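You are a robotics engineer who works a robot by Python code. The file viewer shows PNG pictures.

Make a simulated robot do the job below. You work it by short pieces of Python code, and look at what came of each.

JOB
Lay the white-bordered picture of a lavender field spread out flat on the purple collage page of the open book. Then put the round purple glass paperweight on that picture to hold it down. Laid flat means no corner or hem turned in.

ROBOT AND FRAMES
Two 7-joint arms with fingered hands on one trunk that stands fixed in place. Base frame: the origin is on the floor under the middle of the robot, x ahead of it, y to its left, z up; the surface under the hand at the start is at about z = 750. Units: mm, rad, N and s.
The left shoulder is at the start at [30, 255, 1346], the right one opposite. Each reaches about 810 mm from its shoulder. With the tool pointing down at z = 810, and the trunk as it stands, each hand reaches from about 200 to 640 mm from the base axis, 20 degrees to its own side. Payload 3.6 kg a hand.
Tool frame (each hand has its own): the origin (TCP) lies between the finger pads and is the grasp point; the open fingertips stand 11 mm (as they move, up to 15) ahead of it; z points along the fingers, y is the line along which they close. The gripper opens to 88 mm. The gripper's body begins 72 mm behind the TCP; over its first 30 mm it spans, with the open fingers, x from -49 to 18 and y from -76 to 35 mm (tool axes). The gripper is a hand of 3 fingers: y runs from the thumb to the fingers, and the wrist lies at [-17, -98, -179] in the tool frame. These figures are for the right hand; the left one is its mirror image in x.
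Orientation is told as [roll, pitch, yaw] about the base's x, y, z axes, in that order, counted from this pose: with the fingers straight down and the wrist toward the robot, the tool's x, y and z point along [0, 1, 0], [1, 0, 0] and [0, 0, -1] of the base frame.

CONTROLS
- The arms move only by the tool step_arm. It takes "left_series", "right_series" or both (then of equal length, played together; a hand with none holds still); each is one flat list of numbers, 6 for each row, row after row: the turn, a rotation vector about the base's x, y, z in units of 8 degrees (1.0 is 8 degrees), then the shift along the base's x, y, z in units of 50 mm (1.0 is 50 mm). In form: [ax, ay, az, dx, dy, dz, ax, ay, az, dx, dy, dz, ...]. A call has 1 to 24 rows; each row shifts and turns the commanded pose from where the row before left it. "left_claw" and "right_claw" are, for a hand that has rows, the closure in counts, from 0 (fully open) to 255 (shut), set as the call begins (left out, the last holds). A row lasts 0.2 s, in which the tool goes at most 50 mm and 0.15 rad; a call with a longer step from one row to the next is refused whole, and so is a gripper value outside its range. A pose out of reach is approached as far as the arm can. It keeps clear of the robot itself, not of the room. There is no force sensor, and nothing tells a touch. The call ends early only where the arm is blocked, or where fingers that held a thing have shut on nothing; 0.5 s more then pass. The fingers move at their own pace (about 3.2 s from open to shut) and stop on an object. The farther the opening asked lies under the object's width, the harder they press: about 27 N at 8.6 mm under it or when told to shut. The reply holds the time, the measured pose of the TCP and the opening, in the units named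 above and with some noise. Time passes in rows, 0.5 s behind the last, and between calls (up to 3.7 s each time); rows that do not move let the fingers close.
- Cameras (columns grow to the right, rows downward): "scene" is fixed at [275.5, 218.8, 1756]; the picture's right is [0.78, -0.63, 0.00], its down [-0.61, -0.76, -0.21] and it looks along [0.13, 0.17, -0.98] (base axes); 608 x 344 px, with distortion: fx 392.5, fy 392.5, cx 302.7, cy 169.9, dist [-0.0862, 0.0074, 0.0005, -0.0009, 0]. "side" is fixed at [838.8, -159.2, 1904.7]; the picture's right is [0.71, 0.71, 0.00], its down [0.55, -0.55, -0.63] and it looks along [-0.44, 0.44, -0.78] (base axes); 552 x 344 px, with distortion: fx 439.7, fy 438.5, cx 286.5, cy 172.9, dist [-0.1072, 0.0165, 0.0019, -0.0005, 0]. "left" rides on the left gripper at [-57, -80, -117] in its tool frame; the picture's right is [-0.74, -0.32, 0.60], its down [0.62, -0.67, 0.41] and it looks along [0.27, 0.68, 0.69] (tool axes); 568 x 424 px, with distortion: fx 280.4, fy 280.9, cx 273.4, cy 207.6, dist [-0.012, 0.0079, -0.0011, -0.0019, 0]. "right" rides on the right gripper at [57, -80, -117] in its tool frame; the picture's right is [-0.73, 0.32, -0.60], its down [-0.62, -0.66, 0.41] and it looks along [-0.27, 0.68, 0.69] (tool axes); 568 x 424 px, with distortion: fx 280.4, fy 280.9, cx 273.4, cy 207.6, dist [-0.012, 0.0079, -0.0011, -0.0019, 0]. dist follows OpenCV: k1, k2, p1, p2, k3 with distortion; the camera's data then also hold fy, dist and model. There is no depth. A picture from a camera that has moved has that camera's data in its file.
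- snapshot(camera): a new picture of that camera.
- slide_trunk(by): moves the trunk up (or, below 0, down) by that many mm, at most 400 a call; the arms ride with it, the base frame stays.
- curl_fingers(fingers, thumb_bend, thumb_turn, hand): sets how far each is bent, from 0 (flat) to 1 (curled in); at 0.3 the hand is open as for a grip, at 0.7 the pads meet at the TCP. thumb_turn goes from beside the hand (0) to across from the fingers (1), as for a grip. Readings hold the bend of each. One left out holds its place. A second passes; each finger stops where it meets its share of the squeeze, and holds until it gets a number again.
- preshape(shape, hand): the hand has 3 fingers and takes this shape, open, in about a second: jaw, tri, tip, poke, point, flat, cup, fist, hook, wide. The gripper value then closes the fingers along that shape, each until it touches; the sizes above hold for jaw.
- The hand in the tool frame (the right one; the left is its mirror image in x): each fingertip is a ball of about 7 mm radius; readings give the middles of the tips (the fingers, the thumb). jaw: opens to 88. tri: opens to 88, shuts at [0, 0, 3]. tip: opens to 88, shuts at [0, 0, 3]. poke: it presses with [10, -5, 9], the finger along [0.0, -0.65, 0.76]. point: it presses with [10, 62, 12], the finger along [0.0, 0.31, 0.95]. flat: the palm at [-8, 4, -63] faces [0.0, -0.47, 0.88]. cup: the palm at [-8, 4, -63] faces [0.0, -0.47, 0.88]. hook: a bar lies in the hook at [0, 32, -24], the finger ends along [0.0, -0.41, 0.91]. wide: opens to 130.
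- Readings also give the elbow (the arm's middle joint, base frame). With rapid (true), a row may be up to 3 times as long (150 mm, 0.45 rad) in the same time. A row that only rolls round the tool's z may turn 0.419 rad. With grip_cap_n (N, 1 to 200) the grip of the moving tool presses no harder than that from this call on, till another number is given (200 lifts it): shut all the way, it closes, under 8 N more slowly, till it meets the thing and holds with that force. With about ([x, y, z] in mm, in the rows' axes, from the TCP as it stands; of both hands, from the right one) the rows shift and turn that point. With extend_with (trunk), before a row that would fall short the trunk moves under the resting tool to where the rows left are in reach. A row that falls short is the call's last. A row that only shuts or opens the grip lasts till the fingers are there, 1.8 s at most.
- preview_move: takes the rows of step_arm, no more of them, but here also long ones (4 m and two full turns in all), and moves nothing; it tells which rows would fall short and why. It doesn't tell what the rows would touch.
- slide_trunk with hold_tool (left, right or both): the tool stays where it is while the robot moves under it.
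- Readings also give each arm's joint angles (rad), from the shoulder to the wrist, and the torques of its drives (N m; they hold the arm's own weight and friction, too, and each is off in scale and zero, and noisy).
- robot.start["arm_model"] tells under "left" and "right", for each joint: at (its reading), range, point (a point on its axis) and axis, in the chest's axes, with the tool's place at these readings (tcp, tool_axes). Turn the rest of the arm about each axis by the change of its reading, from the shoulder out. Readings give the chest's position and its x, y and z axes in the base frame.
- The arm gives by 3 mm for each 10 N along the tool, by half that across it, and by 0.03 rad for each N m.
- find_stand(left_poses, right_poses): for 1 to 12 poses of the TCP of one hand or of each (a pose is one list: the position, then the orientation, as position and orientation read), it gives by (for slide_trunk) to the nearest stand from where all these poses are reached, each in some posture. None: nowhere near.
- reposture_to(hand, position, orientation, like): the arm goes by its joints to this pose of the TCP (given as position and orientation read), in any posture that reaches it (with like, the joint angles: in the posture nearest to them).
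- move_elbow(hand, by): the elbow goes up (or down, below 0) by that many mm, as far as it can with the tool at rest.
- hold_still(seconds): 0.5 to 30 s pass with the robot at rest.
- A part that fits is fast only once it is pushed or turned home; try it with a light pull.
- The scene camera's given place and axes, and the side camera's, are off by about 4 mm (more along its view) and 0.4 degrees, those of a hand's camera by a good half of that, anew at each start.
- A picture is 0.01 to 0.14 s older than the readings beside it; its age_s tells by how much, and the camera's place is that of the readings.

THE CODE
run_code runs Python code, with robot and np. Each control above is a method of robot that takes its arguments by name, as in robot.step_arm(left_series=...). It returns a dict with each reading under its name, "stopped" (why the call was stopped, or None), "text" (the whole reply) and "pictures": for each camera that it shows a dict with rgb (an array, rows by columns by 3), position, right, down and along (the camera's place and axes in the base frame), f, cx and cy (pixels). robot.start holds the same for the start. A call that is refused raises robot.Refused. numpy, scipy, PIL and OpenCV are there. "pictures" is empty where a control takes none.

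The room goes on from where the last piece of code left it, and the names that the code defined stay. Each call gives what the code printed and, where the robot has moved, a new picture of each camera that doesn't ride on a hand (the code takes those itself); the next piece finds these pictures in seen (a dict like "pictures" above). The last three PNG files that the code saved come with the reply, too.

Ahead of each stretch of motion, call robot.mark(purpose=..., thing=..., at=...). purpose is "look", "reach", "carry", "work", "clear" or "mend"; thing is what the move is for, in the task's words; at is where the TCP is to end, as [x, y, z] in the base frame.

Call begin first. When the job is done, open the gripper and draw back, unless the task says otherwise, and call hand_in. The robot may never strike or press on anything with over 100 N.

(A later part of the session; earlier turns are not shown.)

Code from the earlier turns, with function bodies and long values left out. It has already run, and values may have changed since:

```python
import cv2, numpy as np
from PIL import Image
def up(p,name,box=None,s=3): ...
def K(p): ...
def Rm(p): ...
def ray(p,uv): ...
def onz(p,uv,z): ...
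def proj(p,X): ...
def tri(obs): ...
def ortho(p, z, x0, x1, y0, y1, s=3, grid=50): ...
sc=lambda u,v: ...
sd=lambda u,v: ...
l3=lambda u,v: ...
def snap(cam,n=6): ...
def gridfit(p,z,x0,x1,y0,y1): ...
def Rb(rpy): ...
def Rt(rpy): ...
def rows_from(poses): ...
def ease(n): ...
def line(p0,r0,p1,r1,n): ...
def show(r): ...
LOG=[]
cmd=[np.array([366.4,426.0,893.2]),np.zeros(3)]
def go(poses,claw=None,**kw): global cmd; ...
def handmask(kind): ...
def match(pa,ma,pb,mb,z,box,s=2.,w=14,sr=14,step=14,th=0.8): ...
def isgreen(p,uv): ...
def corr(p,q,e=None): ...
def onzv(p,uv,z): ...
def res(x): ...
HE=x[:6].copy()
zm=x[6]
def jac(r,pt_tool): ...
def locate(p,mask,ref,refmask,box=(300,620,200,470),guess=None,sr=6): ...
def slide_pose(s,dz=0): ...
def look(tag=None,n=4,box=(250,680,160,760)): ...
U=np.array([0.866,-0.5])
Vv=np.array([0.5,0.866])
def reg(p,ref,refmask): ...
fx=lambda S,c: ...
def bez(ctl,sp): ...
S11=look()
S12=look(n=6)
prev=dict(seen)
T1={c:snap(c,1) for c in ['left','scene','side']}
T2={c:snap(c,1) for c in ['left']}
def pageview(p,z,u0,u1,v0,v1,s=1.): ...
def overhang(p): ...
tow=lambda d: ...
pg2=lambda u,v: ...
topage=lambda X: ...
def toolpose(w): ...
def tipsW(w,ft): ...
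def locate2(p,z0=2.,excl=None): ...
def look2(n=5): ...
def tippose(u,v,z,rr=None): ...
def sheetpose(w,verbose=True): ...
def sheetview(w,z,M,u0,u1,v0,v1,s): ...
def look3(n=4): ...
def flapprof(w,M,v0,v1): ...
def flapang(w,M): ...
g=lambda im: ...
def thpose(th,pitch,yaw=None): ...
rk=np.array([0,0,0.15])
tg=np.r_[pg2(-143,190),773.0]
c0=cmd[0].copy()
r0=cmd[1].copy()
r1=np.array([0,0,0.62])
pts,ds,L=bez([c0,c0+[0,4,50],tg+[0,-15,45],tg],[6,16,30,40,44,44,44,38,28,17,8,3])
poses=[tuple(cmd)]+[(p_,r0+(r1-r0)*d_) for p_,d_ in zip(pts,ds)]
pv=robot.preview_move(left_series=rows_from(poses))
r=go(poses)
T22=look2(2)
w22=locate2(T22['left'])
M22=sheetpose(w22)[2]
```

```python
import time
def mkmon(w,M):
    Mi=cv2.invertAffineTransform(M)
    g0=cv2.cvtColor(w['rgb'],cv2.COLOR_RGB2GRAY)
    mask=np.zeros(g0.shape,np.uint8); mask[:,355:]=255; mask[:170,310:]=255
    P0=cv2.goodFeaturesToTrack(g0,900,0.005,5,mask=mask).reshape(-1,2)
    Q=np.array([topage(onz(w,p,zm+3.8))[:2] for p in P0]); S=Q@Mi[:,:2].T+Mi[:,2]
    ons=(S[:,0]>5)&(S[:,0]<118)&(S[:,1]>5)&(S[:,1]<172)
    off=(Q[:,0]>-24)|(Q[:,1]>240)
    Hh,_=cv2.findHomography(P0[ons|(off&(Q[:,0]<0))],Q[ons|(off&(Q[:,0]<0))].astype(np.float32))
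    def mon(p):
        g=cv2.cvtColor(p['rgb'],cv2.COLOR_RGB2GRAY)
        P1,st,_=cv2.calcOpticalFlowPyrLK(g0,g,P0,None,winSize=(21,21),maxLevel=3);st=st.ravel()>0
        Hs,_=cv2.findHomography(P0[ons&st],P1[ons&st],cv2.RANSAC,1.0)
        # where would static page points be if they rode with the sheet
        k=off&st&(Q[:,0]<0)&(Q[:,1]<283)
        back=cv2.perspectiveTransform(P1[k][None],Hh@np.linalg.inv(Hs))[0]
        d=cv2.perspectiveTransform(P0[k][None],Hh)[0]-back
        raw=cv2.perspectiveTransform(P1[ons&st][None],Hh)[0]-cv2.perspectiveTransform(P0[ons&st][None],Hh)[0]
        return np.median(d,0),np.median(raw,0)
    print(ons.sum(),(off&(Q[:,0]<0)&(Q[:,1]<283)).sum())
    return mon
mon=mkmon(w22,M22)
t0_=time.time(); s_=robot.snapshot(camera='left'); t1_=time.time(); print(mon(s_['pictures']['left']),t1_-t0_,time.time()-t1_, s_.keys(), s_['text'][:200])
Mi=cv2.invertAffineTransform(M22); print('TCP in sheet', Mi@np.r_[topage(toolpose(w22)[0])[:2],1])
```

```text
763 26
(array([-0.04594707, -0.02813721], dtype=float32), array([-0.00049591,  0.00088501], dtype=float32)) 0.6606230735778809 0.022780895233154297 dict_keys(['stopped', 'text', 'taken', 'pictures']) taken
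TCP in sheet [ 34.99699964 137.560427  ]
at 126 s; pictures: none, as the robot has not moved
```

```python
def trial(dxy=(0,0),dz=-4.0,lim=2.0,nmax=7):
    global r
    pics=[]
    p1=cmd[0]+[dxy[0],dxy[1],dz]
    r=go([tuple(cmd)]+line(cmd[0],cmd[1],p1,cmd[1],3)[-3:])
    p=robot.snapshot(camera='left')['pictures']['left']; pics.append(p); d0=mon(p); print('down',d0)
    robot.mark(purpose='clear',thing='round purple glass paperweight',at=[float(v) for v in cmd[0]])
    r=go([tuple(cmd)]*2,claw=50)
    bad=False
    for i in range(nmax):
        p=robot.snapshot(camera='left')['pictures']['left']; pics.append(p); d=mon(p); print(i,np.round(d,2).tolist())
        if np.linalg.norm(d[0]-d0[0])>lim: bad=True;break
    if bad:
        robot.mark(purpose='mend',thing='round purple glass paperweight',at=[float(v) for v in cmd[0]+[0,0,6]])
        r=go([tuple(cmd)]*2,claw=255)
        r=go([tuple(cmd)]+line(cmd[0],cmd[1],cmd[0]+[0,0,6],cmd[1],2)[-2:])
        p=robot.snapshot(camera='left')['pictures']['left']; pics.append(p); print('after',mon(p))
    return bad,pics
bad,PP=trial((0.5,1.0))
print(bad)
up(np.vstack([np.hstack([PP[0]['rgb'],PP[1]['rgb']]),np.hstack([PP[-2]['rgb'],PP[-1]['rgb']])]),'a.png',None,1.6)
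```

```text
None {'time_s': 126.9, 'left_position': [442.8, 603.7, 770.8], 'left_orientation': [0.0, -0.001, 0.616], 'left_gripper_width': 53.1, 'left_shape': 'jaw', 'left_bend': [0.46, 0.46, 0.99], 'left_fingertips': [[-10.1, 33.7, 3.2], [10.6, 33.8, 2.2], [0.3, -34.3, 3.0]], 'left_joint angles': [0.01, 0.909, 0.056, 1.463, 0.545, -0.904, 0.646], 'left_joint torques': [4.96, 10.58, 5.55, 2.66, -0.18, 0.34, -0.02], 'left_elbow': [70.2, 502.3, 1000.8], 'chest position': [43.1, 0.8, 1195.6]}
cmd [442.7 604.  769. ] [0.   0.   0.62] err [ 0.1 -0.3  1.8]
tips [[476.1, 614.9, 767.6], [464.3, 631.9, 768.6], [414.6, 584.1, 767.8]]
down (array([0.19111967, 0.18039703], dtype=float32), array([-0.41422272, -0.2086792 ], dtype=float32))
None {'time_s': 127.8, 'left_position': [442.3, 604.1, 770.3], 'left_orientation': [0.002, -0.001, 0.616], 'left_gripper_width': 72.4, 'left_shape': 'jaw', 'left_bend': [0.38, 0.37, 0.98], 'left_fingertips': [[-9.9, 43.6, 4.6], [10.3, 43.2, 4.0], [-0.8, -44.1, 2.7]], 'left_joint angles': [0.009, 0.909, 0.056, 1.463, 0.543, -0.904, 0.644], 'left_joint torques': [5.06, 9.86, 5.27, 3.33, -0.22, 0.32, 0.04], 'left_elbow': [69.9, 501.9, 1003.0], 'chest position': [43.1, 0.9, 1195.6]}
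cmd [442.7 604.  769. ] [0.   0.   0.62] err [-0.4  0.1  1.3]
tips [[483.6, 621.2, 765.7], [471.6, 637.5, 766.4], [406.8, 578.0, 767.6]]
0 [[2.369999885559082, 1.2599999904632568], [1.4299999475479126, 0.17000000178813934]]
None {'time_s': 130.2, 'left_position': [442.5, 604.0, 770.5], 'left_orientation': [0.002, -0.001, 0.616], 'left_gripper_width': 54.3, 'left_shape': 'jaw', 'left_bend': [0.44, 0.46, 1.0], 'left_fingertips': [[-9.8, 35.0, 4.0], [9.8, 35.8, 3.0], [1.9, -32.2, 2.9]], 'left_joint angles': [0.009, 0.909, 0.056, 1.463, 0.545, -0.904, 0.646], 'left_joint torques': [5.49, 10.06, 5.27, 2.8, -0.13, 0.18, -0.02], 'left_elbow': [69.9, 501.9, 1003.0], 'chest position': [43.1, 0.8, 1195.6]}
cmd [442.7 604.  769. ] [0.   0.   0.62] err [-0.2 -0.   1.5]
tips [[476.7, 616.2, 766.5], [466.1, 632.7, 767.6], [415.1, 587.0, 767.6]]
None {'time_s': 131.1, 'left_position': [441.5, 602.9, 774.2], 'left_orientation': [0.002, 0.001, 0.616], 'left_gripper_width': 54.3, 'left_shape': 'jaw', 'left_bend': [0.44, 0.46, 1.0], 'left_fingertips': [[-9.8, 35.0, 4.0], [9.8, 35.8, 3.0], [1.4, -33.1, 2.6]], 'left_joint angles': [0.003, 0.916, 0.063, 1.478, 0.548, -0.918, 0.649], 'left_joint torques': [5.9, 11.06, 6.08, 3.82, -0.23, 0.48, 0.07], 'left_elbow': [67.2, 501.1, 1003.8], 'chest position': [43.3, 1.0, 1195.6]}
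cmd [442.7 604.  775. ] [0.   0.   0.62] err [-1.2 -1.1 -0.8]
tips [[475.7, 615.1, 770.1], [465.1, 631.6, 771.2], [413.7, 584.9, 771.6]]
after (array([ 10.264834, -20.565956], dtype=float32), array([-6.236397, -6.360447], dtype=float32))
True
at 131 s; pictures: scene, side, a.png
```

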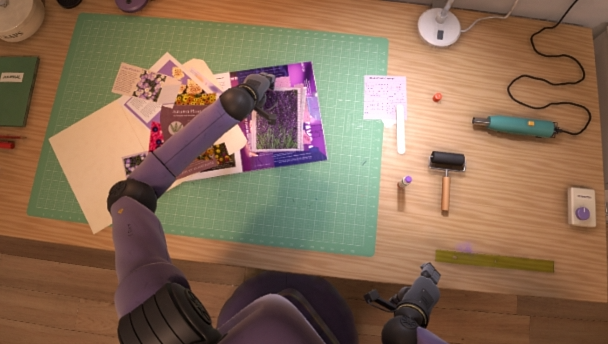

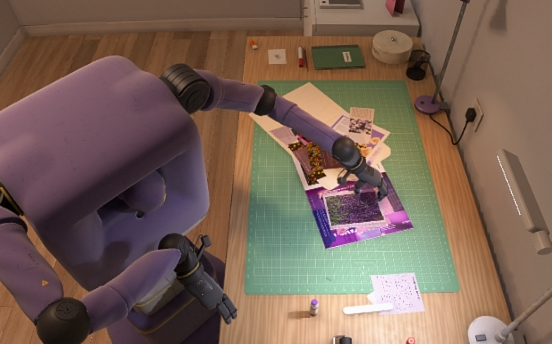

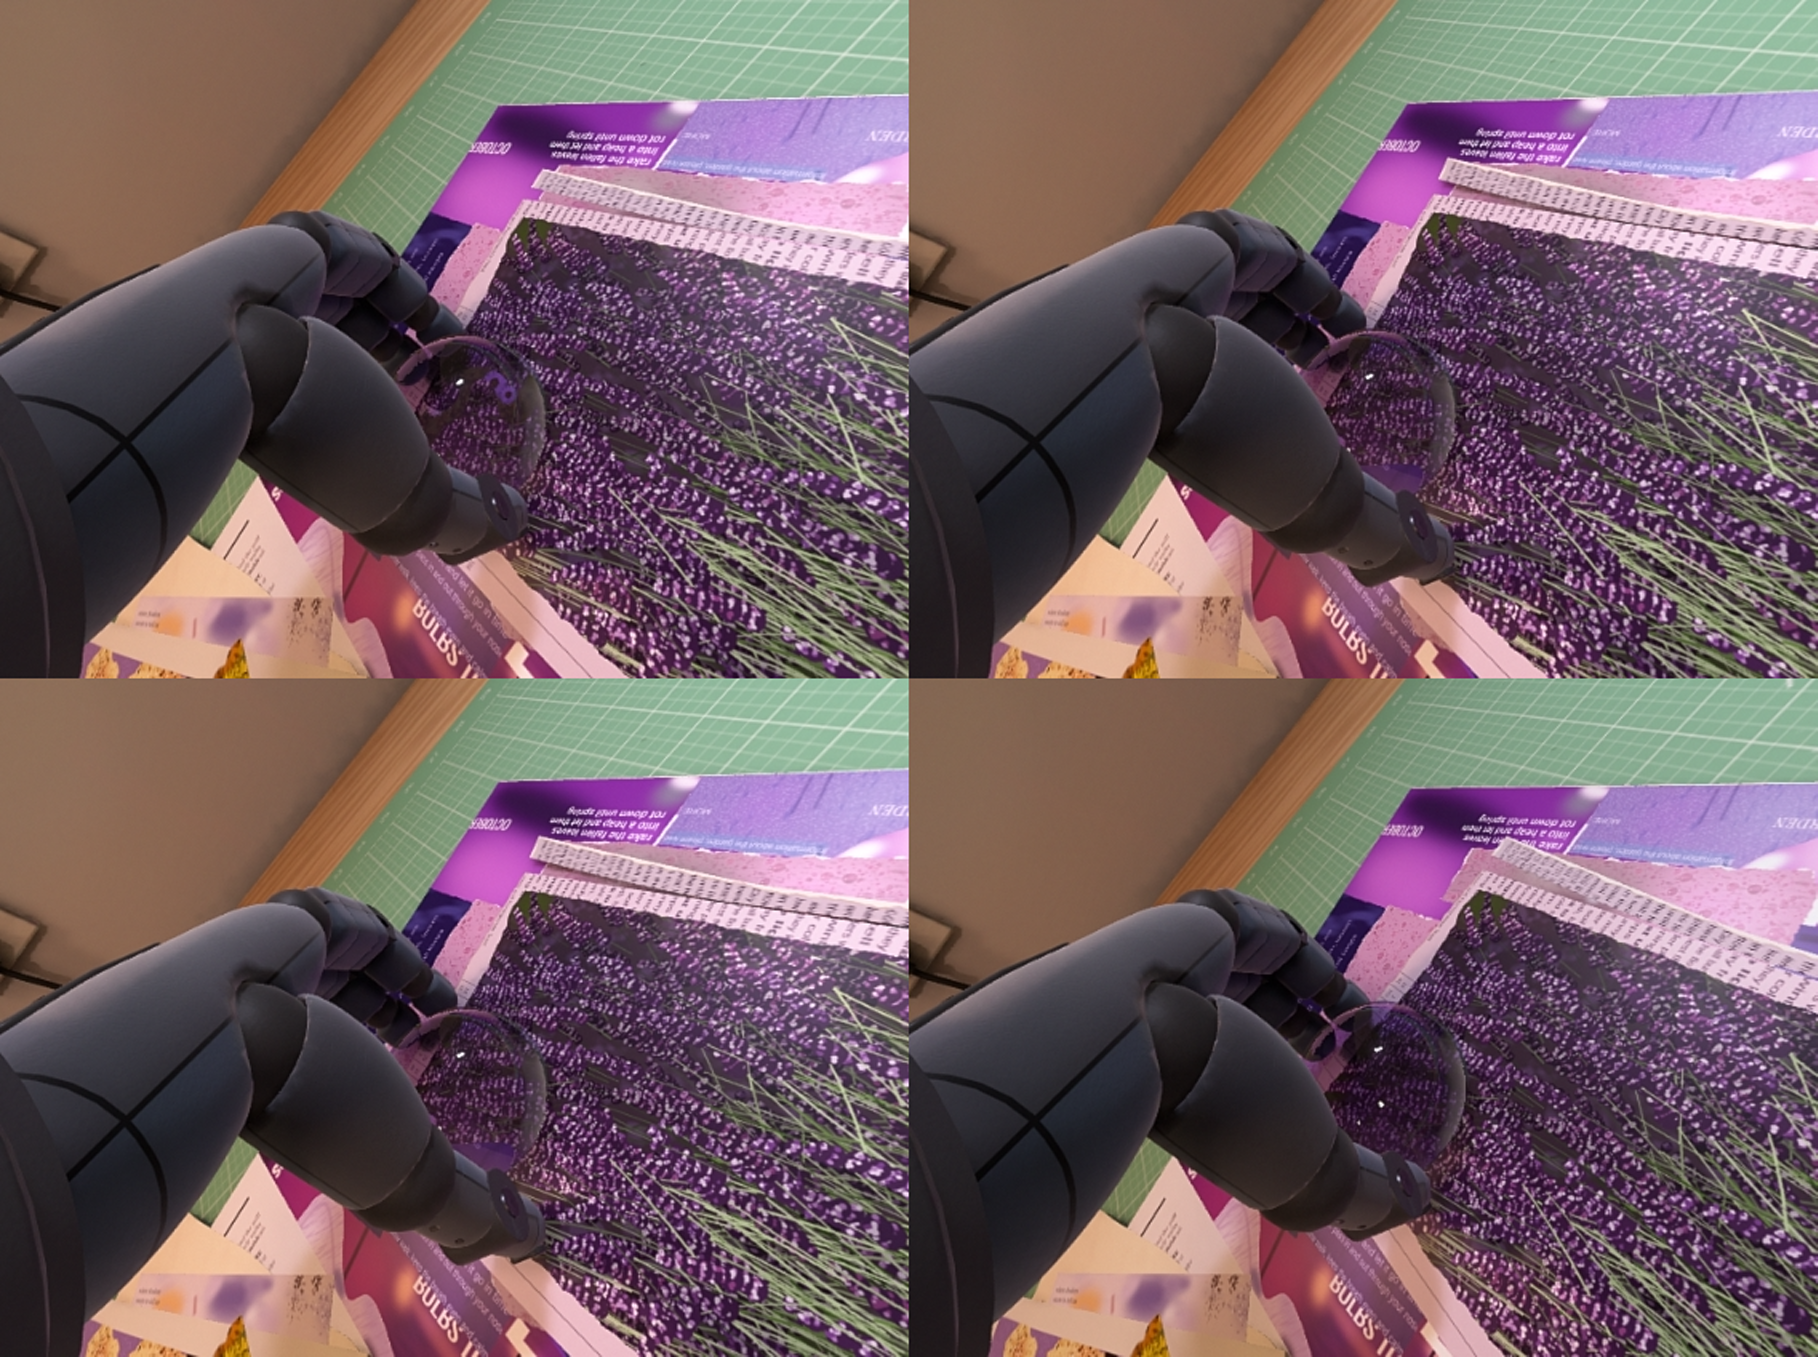

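```python
T23=look2(2)
for p in PP+[T23['left']]:
    w_=locate2(p); c_,a_,M_=sheetpose(w_)[:3]; print('  puck spot',(M_@[35,138,1]).round(2),'TCP',topage(toolpose(w_)[0]).round(2), p.get('age_s'))
w23,M23=w_,M_
```

```text
31 [ 0.0055 -0.0163  0.0048 -0.4504 -3.6218 -2.1834] 0.18
n 1272 centre [-110.05  138.02] deg 1.63 scale 0.986
  puck spot [-141.98  185.45] TCP [-141.44  186.82  769.1 ] 0.027
27 [ 0.0015 -0.0125  0.0009 -0.3972 -2.5383 -1.2016] 0.23
n 1369 centre [-109.23  138.89] deg 1.35 scale 0.9926
  puck spot [-141.15  186.79] TCP [-142.35  187.29  769.09] 0.029
35 [-0.002  -0.011  -0.0003 -2.404  -1.5015 -0.343 ] 0.25
n 1325 centre [-114.93  132.31] deg -8.35 scale 0.9901
  puck spot [-138.24  184.76] TCP [-142.23  186.92  773.64] 0.028
35 [ 0.0012 -0.0134  0.0024 -2.4647 -2.2426 -0.9069] 0.23
n 1263 centre [-114.7   132.08] deg -8.19 scale 0.9873
  puck spot [-138.1   184.33] TCP [-142.12  186.67  773.44] 0.028
at 131 s; pictures: a.png, b.png
```

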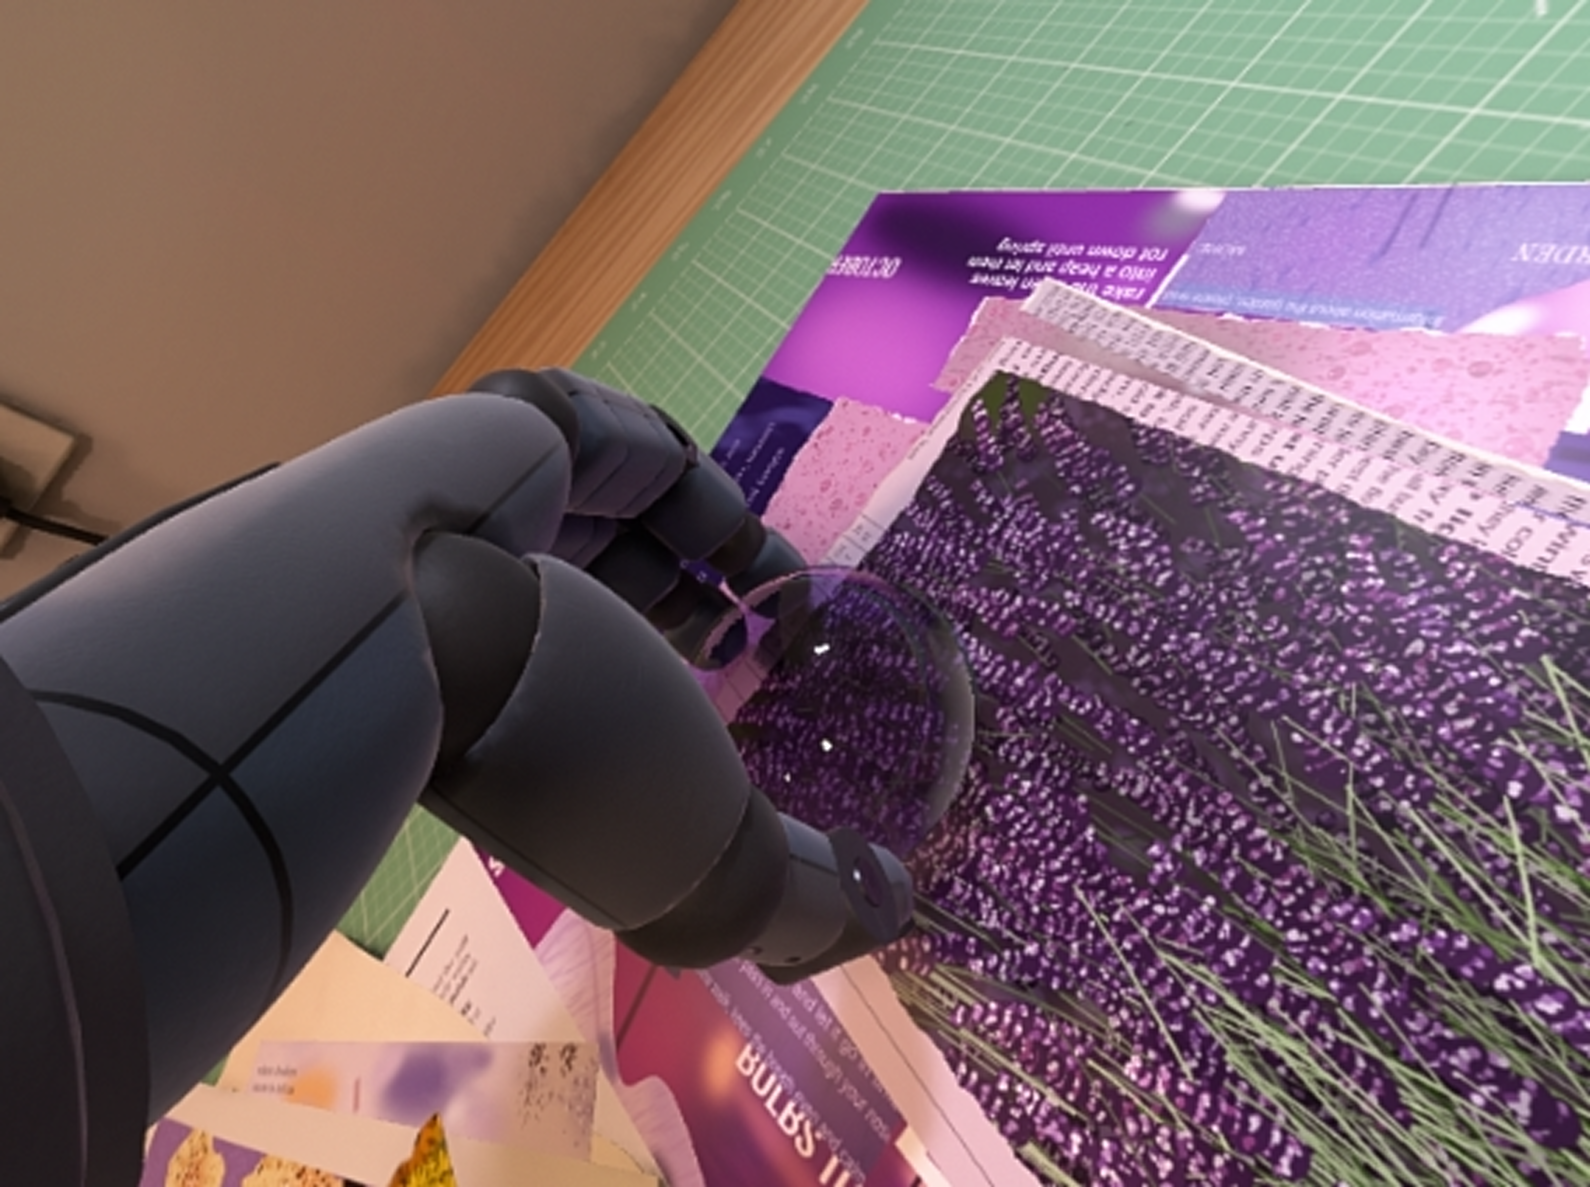

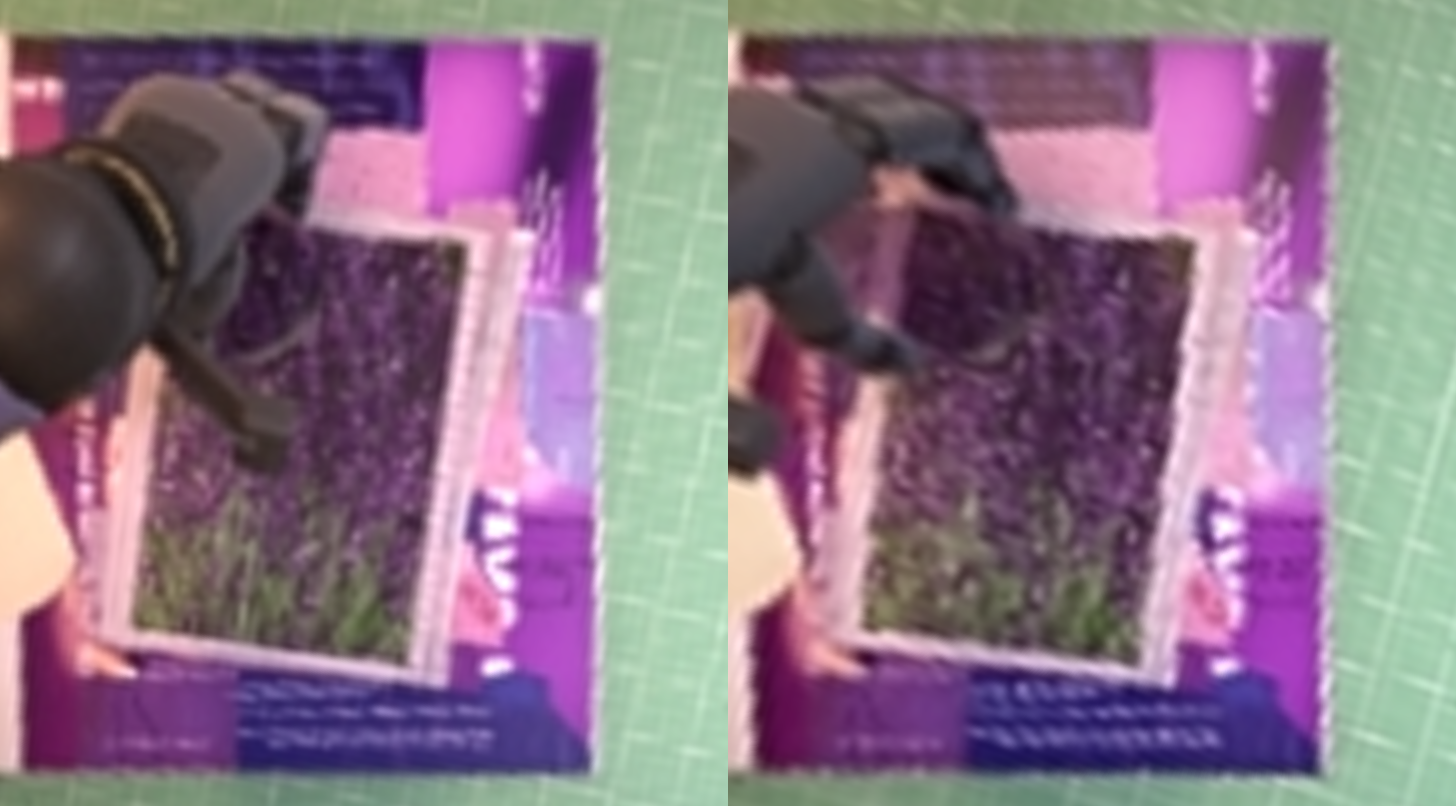

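```python
for i in range(9,18): print(i,LOG[i]['time_s'],LOG[i]['left_position'],LOG[i]['left_gripper_width'])
def relmotion(pa,pb,w,M,at):
    Mi=cv2.invertAffineTransform(M)
    g0=cv2.cvtColor(pa['rgb'],cv2.COLOR_RGB2GRAY);g1=cv2.cvtColor(pb['rgb'],cv2.COLOR_RGB2GRAY)
    mask=np.zeros(g0.shape,np.uint8); mask[:,355:]=255; mask[:170,310:]=255; mask[375:,215:]=255
    P0=cv2.goodFeaturesToTrack(g0,2500,0.001,4,mask=mask).reshape(-1,2)
    P1,st,_=cv2.calcOpticalFlowPyrLK(g0,g1,P0,None,winSize=(13,13),maxLevel=3);st=st.ravel()>0
    Q0=np.array([topage(onz(w,p,zm+3.6))[:2] for p in P0]);Q1=np.array([topage(onz(w,p,zm+3.6))[:2] for p in P1])
    S=Q0@Mi[:,:2].T+Mi[:,2]
    ons=st&(S[:,0]>8)&(S[:,0]<115)&(S[:,1]>8)&(S[:,1]<170)
    off=st&((S[:,0]<-8)|(S[:,0]>158)|(S[:,1]>192))&(Q0[:,0]<150)&(Q0[:,1]<400)
    Hh,inl=cv2.findHomography(Q1[off],Q0[off],cv2.RANSAC,0.6)
    Q1c=cv2.perspectiveTransform(Q1[None],Hh)[0]
    A,i2=cv2.estimateAffinePartial2D(Q0[ons],Q1c[ons],ransacReprojThreshold=0.6)
    print('static',off.sum(),inl.sum(),'sheet',i2.sum(),'move at puck',(A@np.r_[at,1]-at).round(2),'rot',np.degrees(np.arctan2(A[1,0],A[0,0])).round(2),'sc',np.hypot(A[0,0],A[1,0]).round(4))
    im=cv2.resize(pa['rgb'],None,fx=2.8,fy=2.8).copy()
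    for a,b,o,f in zip(P0,P1,ons,off):
        if o or f: cv2.line(im,tuple((a*2.8).astype(int)),tuple(((a+(b-a)*2)*2.8).astype(int)),(255,255,0) if o else (255,0,0),1)
    Image.fromarray(im).save('a.png')
wA=locate2(PP[0]);MA=sheetpose(wA)[2]
relmotion(PP[0],PP[1],wA,MA,np.array([-142,187.]))
ims=[]
for nm in ('S11','S12','T1','T2','T3','T4'):
    D_=globals()[nm]; print(nm,list(D_.keys())[:6])
    if 'side' in D_: ims.append(pageview(fx(D_,'side'),zm+4,-230,70,-10,300,1.7)[0])
while len(ims)%3: ims.append(ims[-1]*0)
Image.fromarray(np.vstack([np.hstack(ims[i:i+3]) for i in range(0,len(ims),3)])).save('b.png')
```

```text
9 27.3 [356.7, 314.0, 795.1] 51.6
10 29.8 [453.9, 541.2, 771.5] 51.6
11 31.2 [453.2, 541.4, 769.1] 85.8
12 33.5 [342.7, 450.4, 900.9] 85.9
13 50.2 [524.4, 502.0, 768.6] 85.9
14 53.2 [525.8, 502.6, 769.0] 52.8
15 54.9 [525.5, 502.0, 791.8] 52.9
16 57.6 [429.5, 316.4, 765.9] 52.9
17 59.1 [431.0, 316.9, 764.4] 82.3
31 [ 0.0055 -0.0163  0.0048 -0.4504 -3.6218 -2.1834] 0.18
n 1272 centre [-110.05  138.02] deg 1.63 scale 0.986
static 592 574 sheet 1329 move at puck [1.11 0.72] rot -0.12 sc 1.0033
S11 ['scene', 'side', 'left']
S12 ['scene', 'side', 'left']
T1 ['left', 'scene', 'side']
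T2 ['left']
T3 ['left', 'scene', 'side']
T4 ['left', 'scene', 'side', 'right']
at 131 s; pictures: a.png, b.png
```

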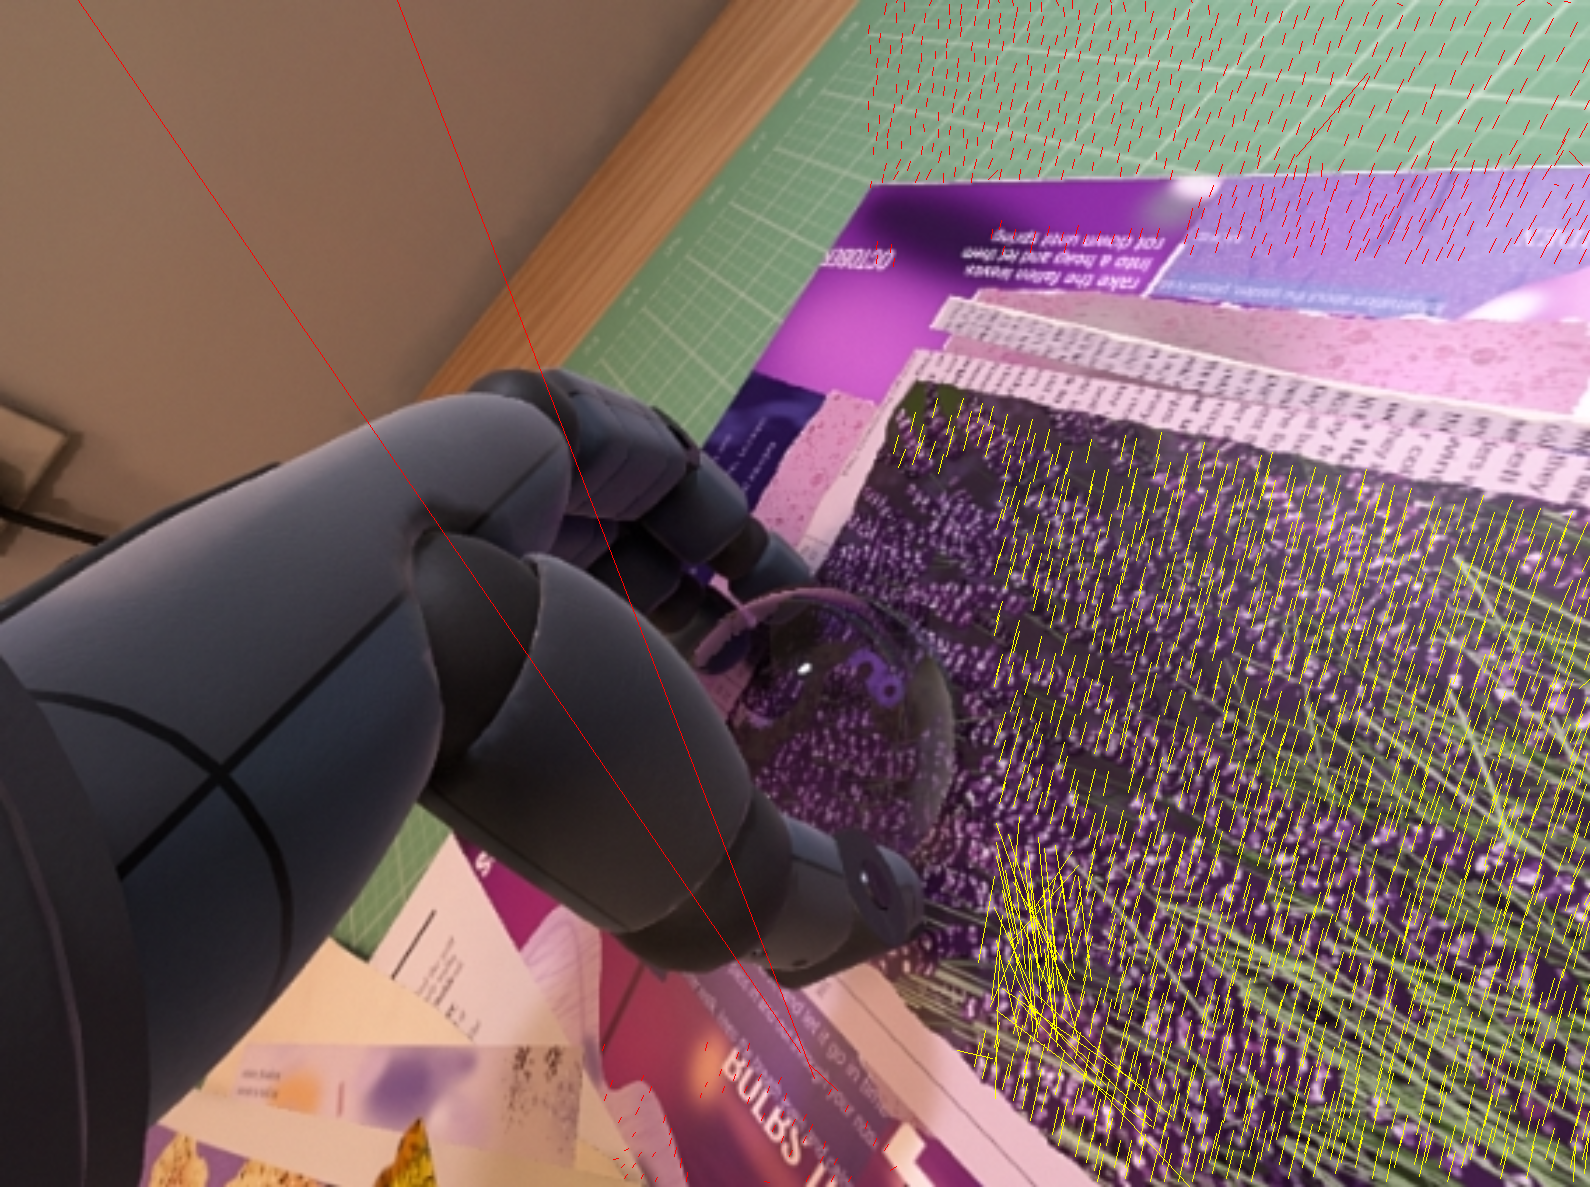

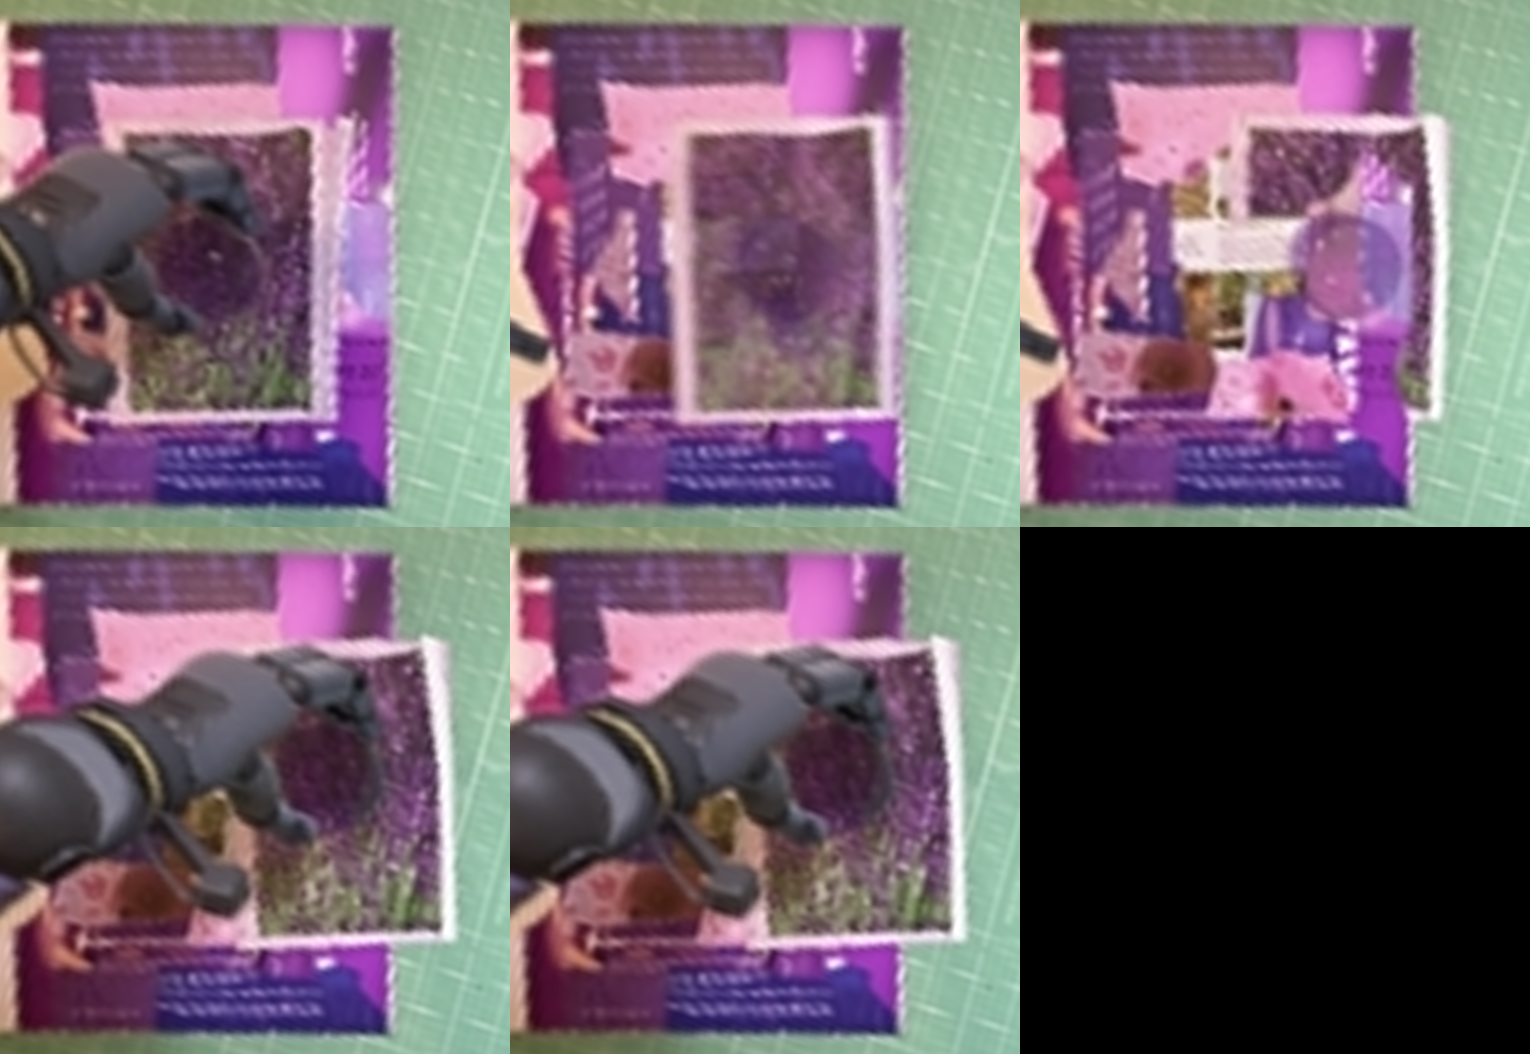

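```python
print([(i,list(l['pictures'].keys())) for i,l in enumerate(LOG) if l['pictures']])
print(type(prev), list(prev.keys()) if isinstance(prev,dict) else None)
fr=[('S11sc',fx(S11,'scene')),('S12sc',fx(S12,'scene')),('S12sd',fx(S12,'side')),('S12l',corr(S12['left'],HE))]
for c in ('scene','side'):
    if isinstance(prev,dict) and c in prev: fr.append(('prev'+c,fx(prev,c)))
fr+=[('T1l',corr(T1['left'],HE)),('T1sc',fx(T1,'scene')),('T1sd',fx(T1,'side')),('T2l',corr(T2['left'],HE))]
for nm in ('pA','pB'):
    p=globals()[nm]
    if isinstance(p,dict) and 'rgb' in p: fr.append((nm,fx({'side':p},'side')))
ims=[]
for nm,p in fr:
    a=pageview(p,zm+4,-200,50,20,260,1.7)[0].copy(); cv2.putText(a,nm,(5,20),0,0.7,(255,255,0),2); ims.append(a)
while len(ims)%4: ims.append(ims[-1]*0)
Image.fromarray(np.vstack([np.hstack(ims[i:i+4]) for i in range(0,len(ims),4)])).save('b.png')
up(np.hstack([p['rgb'][180:330,230:370] for p in (T22['left'],PP[0],PP[1])]),'a.png',None,4.2)
```

```text
[]
<class 'dict'> ['scene', 'side']
at 131 s; pictures: b.png, a.png
```

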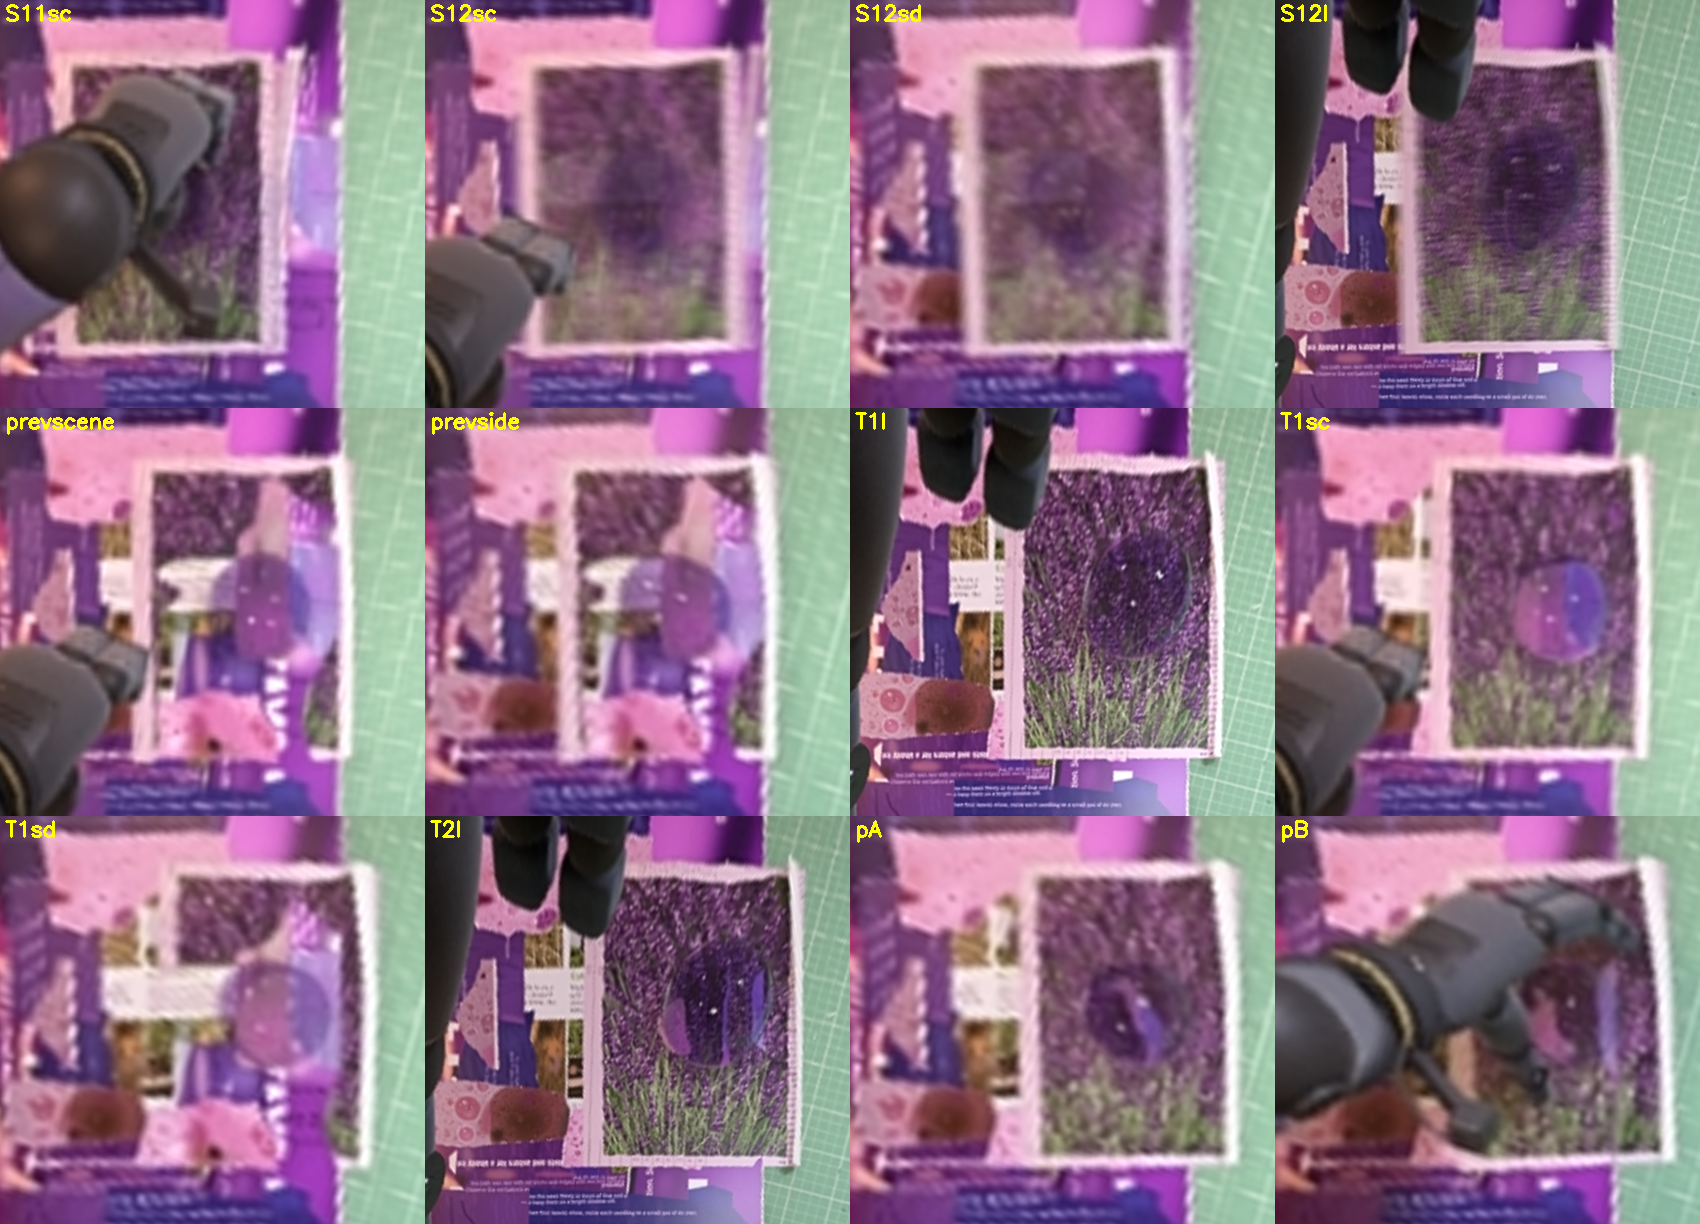

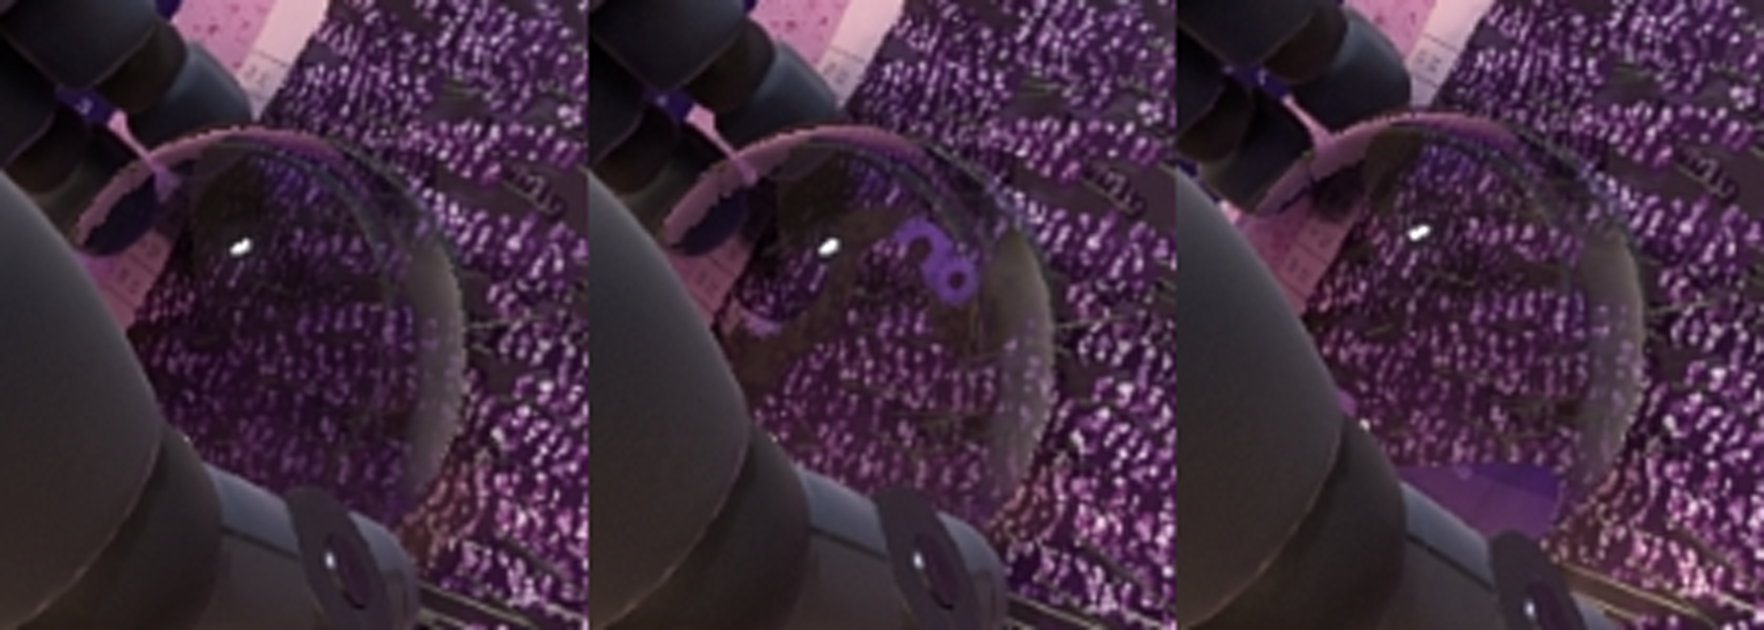

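```python
def pvec(d): return d[0]*U+d[1]*Vv
puck=topage(toolpose(w23)[0])[:2]+[4.2,-0.8]
want=M23@[24,151,1]
d_=pvec(want-puck); print(puck,want,d_)
c0=cmd[0].copy(); tg=np.r_[c0[:2]+d_,768.8]
robot.mark(purpose='mend',thing='round purple glass paperweight',at=[float(v) for v in tg])
pts,ds,L=bez([c0,c0+[0,0,2],tg+[0,0,10],tg],[6,9,5,2.5,1.2])
r=go([tuple(cmd)]+[(p_,cmd[1]) for p_ in pts])
T24=look2(1); w24=locate2(T24['left']); M24=sheetpose(w24)[2]; print(topage(toolpose(w24)[0]))
```

```text
[-137.92115868  185.86758764] [-147.02638834  198.57951107] [-1.52916716 15.56114052]
None {'time_s': 132.3, 'left_position': [440.4, 619.5, 770.8], 'left_orientation': [0.002, -0.001, 0.616], 'left_gripper_width': 54.4, 'left_shape': 'jaw', 'left_bend': [0.44, 0.46, 1.0], 'left_fingertips': [[-9.8, 35.0, 4.0], [9.8, 35.8, 3.0], [-0.2, -33.7, 3.4]], 'left_joint angles': [0.019, 0.925, 0.059, 1.41, 0.586, -0.874, 0.6], 'left_joint torques': [5.01, 10.01, 5.22, 3.09, -0.25, 0.48, 0.07], 'left_elbow': [74.0, 506.2, 1006.2], 'chest position': [43.1, 0.9, 1195.6]}
cmd [441.1 619.6 768.8] [0.   0.   0.62] err [-0.7 -0.1  2. ]
tips [[474.6, 631.7, 766.8], [464.0, 648.2, 767.9], [413.0, 599.9, 767.4]]
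34 [-0.0037 -0.0061 -0.0027 -2.7448 -1.1625  0.9664] 0.15
n 805 centre [-115.4   132.67] deg -8.59 scale 0.9986
[-151.44736573  200.44314753  769.89743782]
at 132 s; pictures: scene, side, a.png, b.png
```

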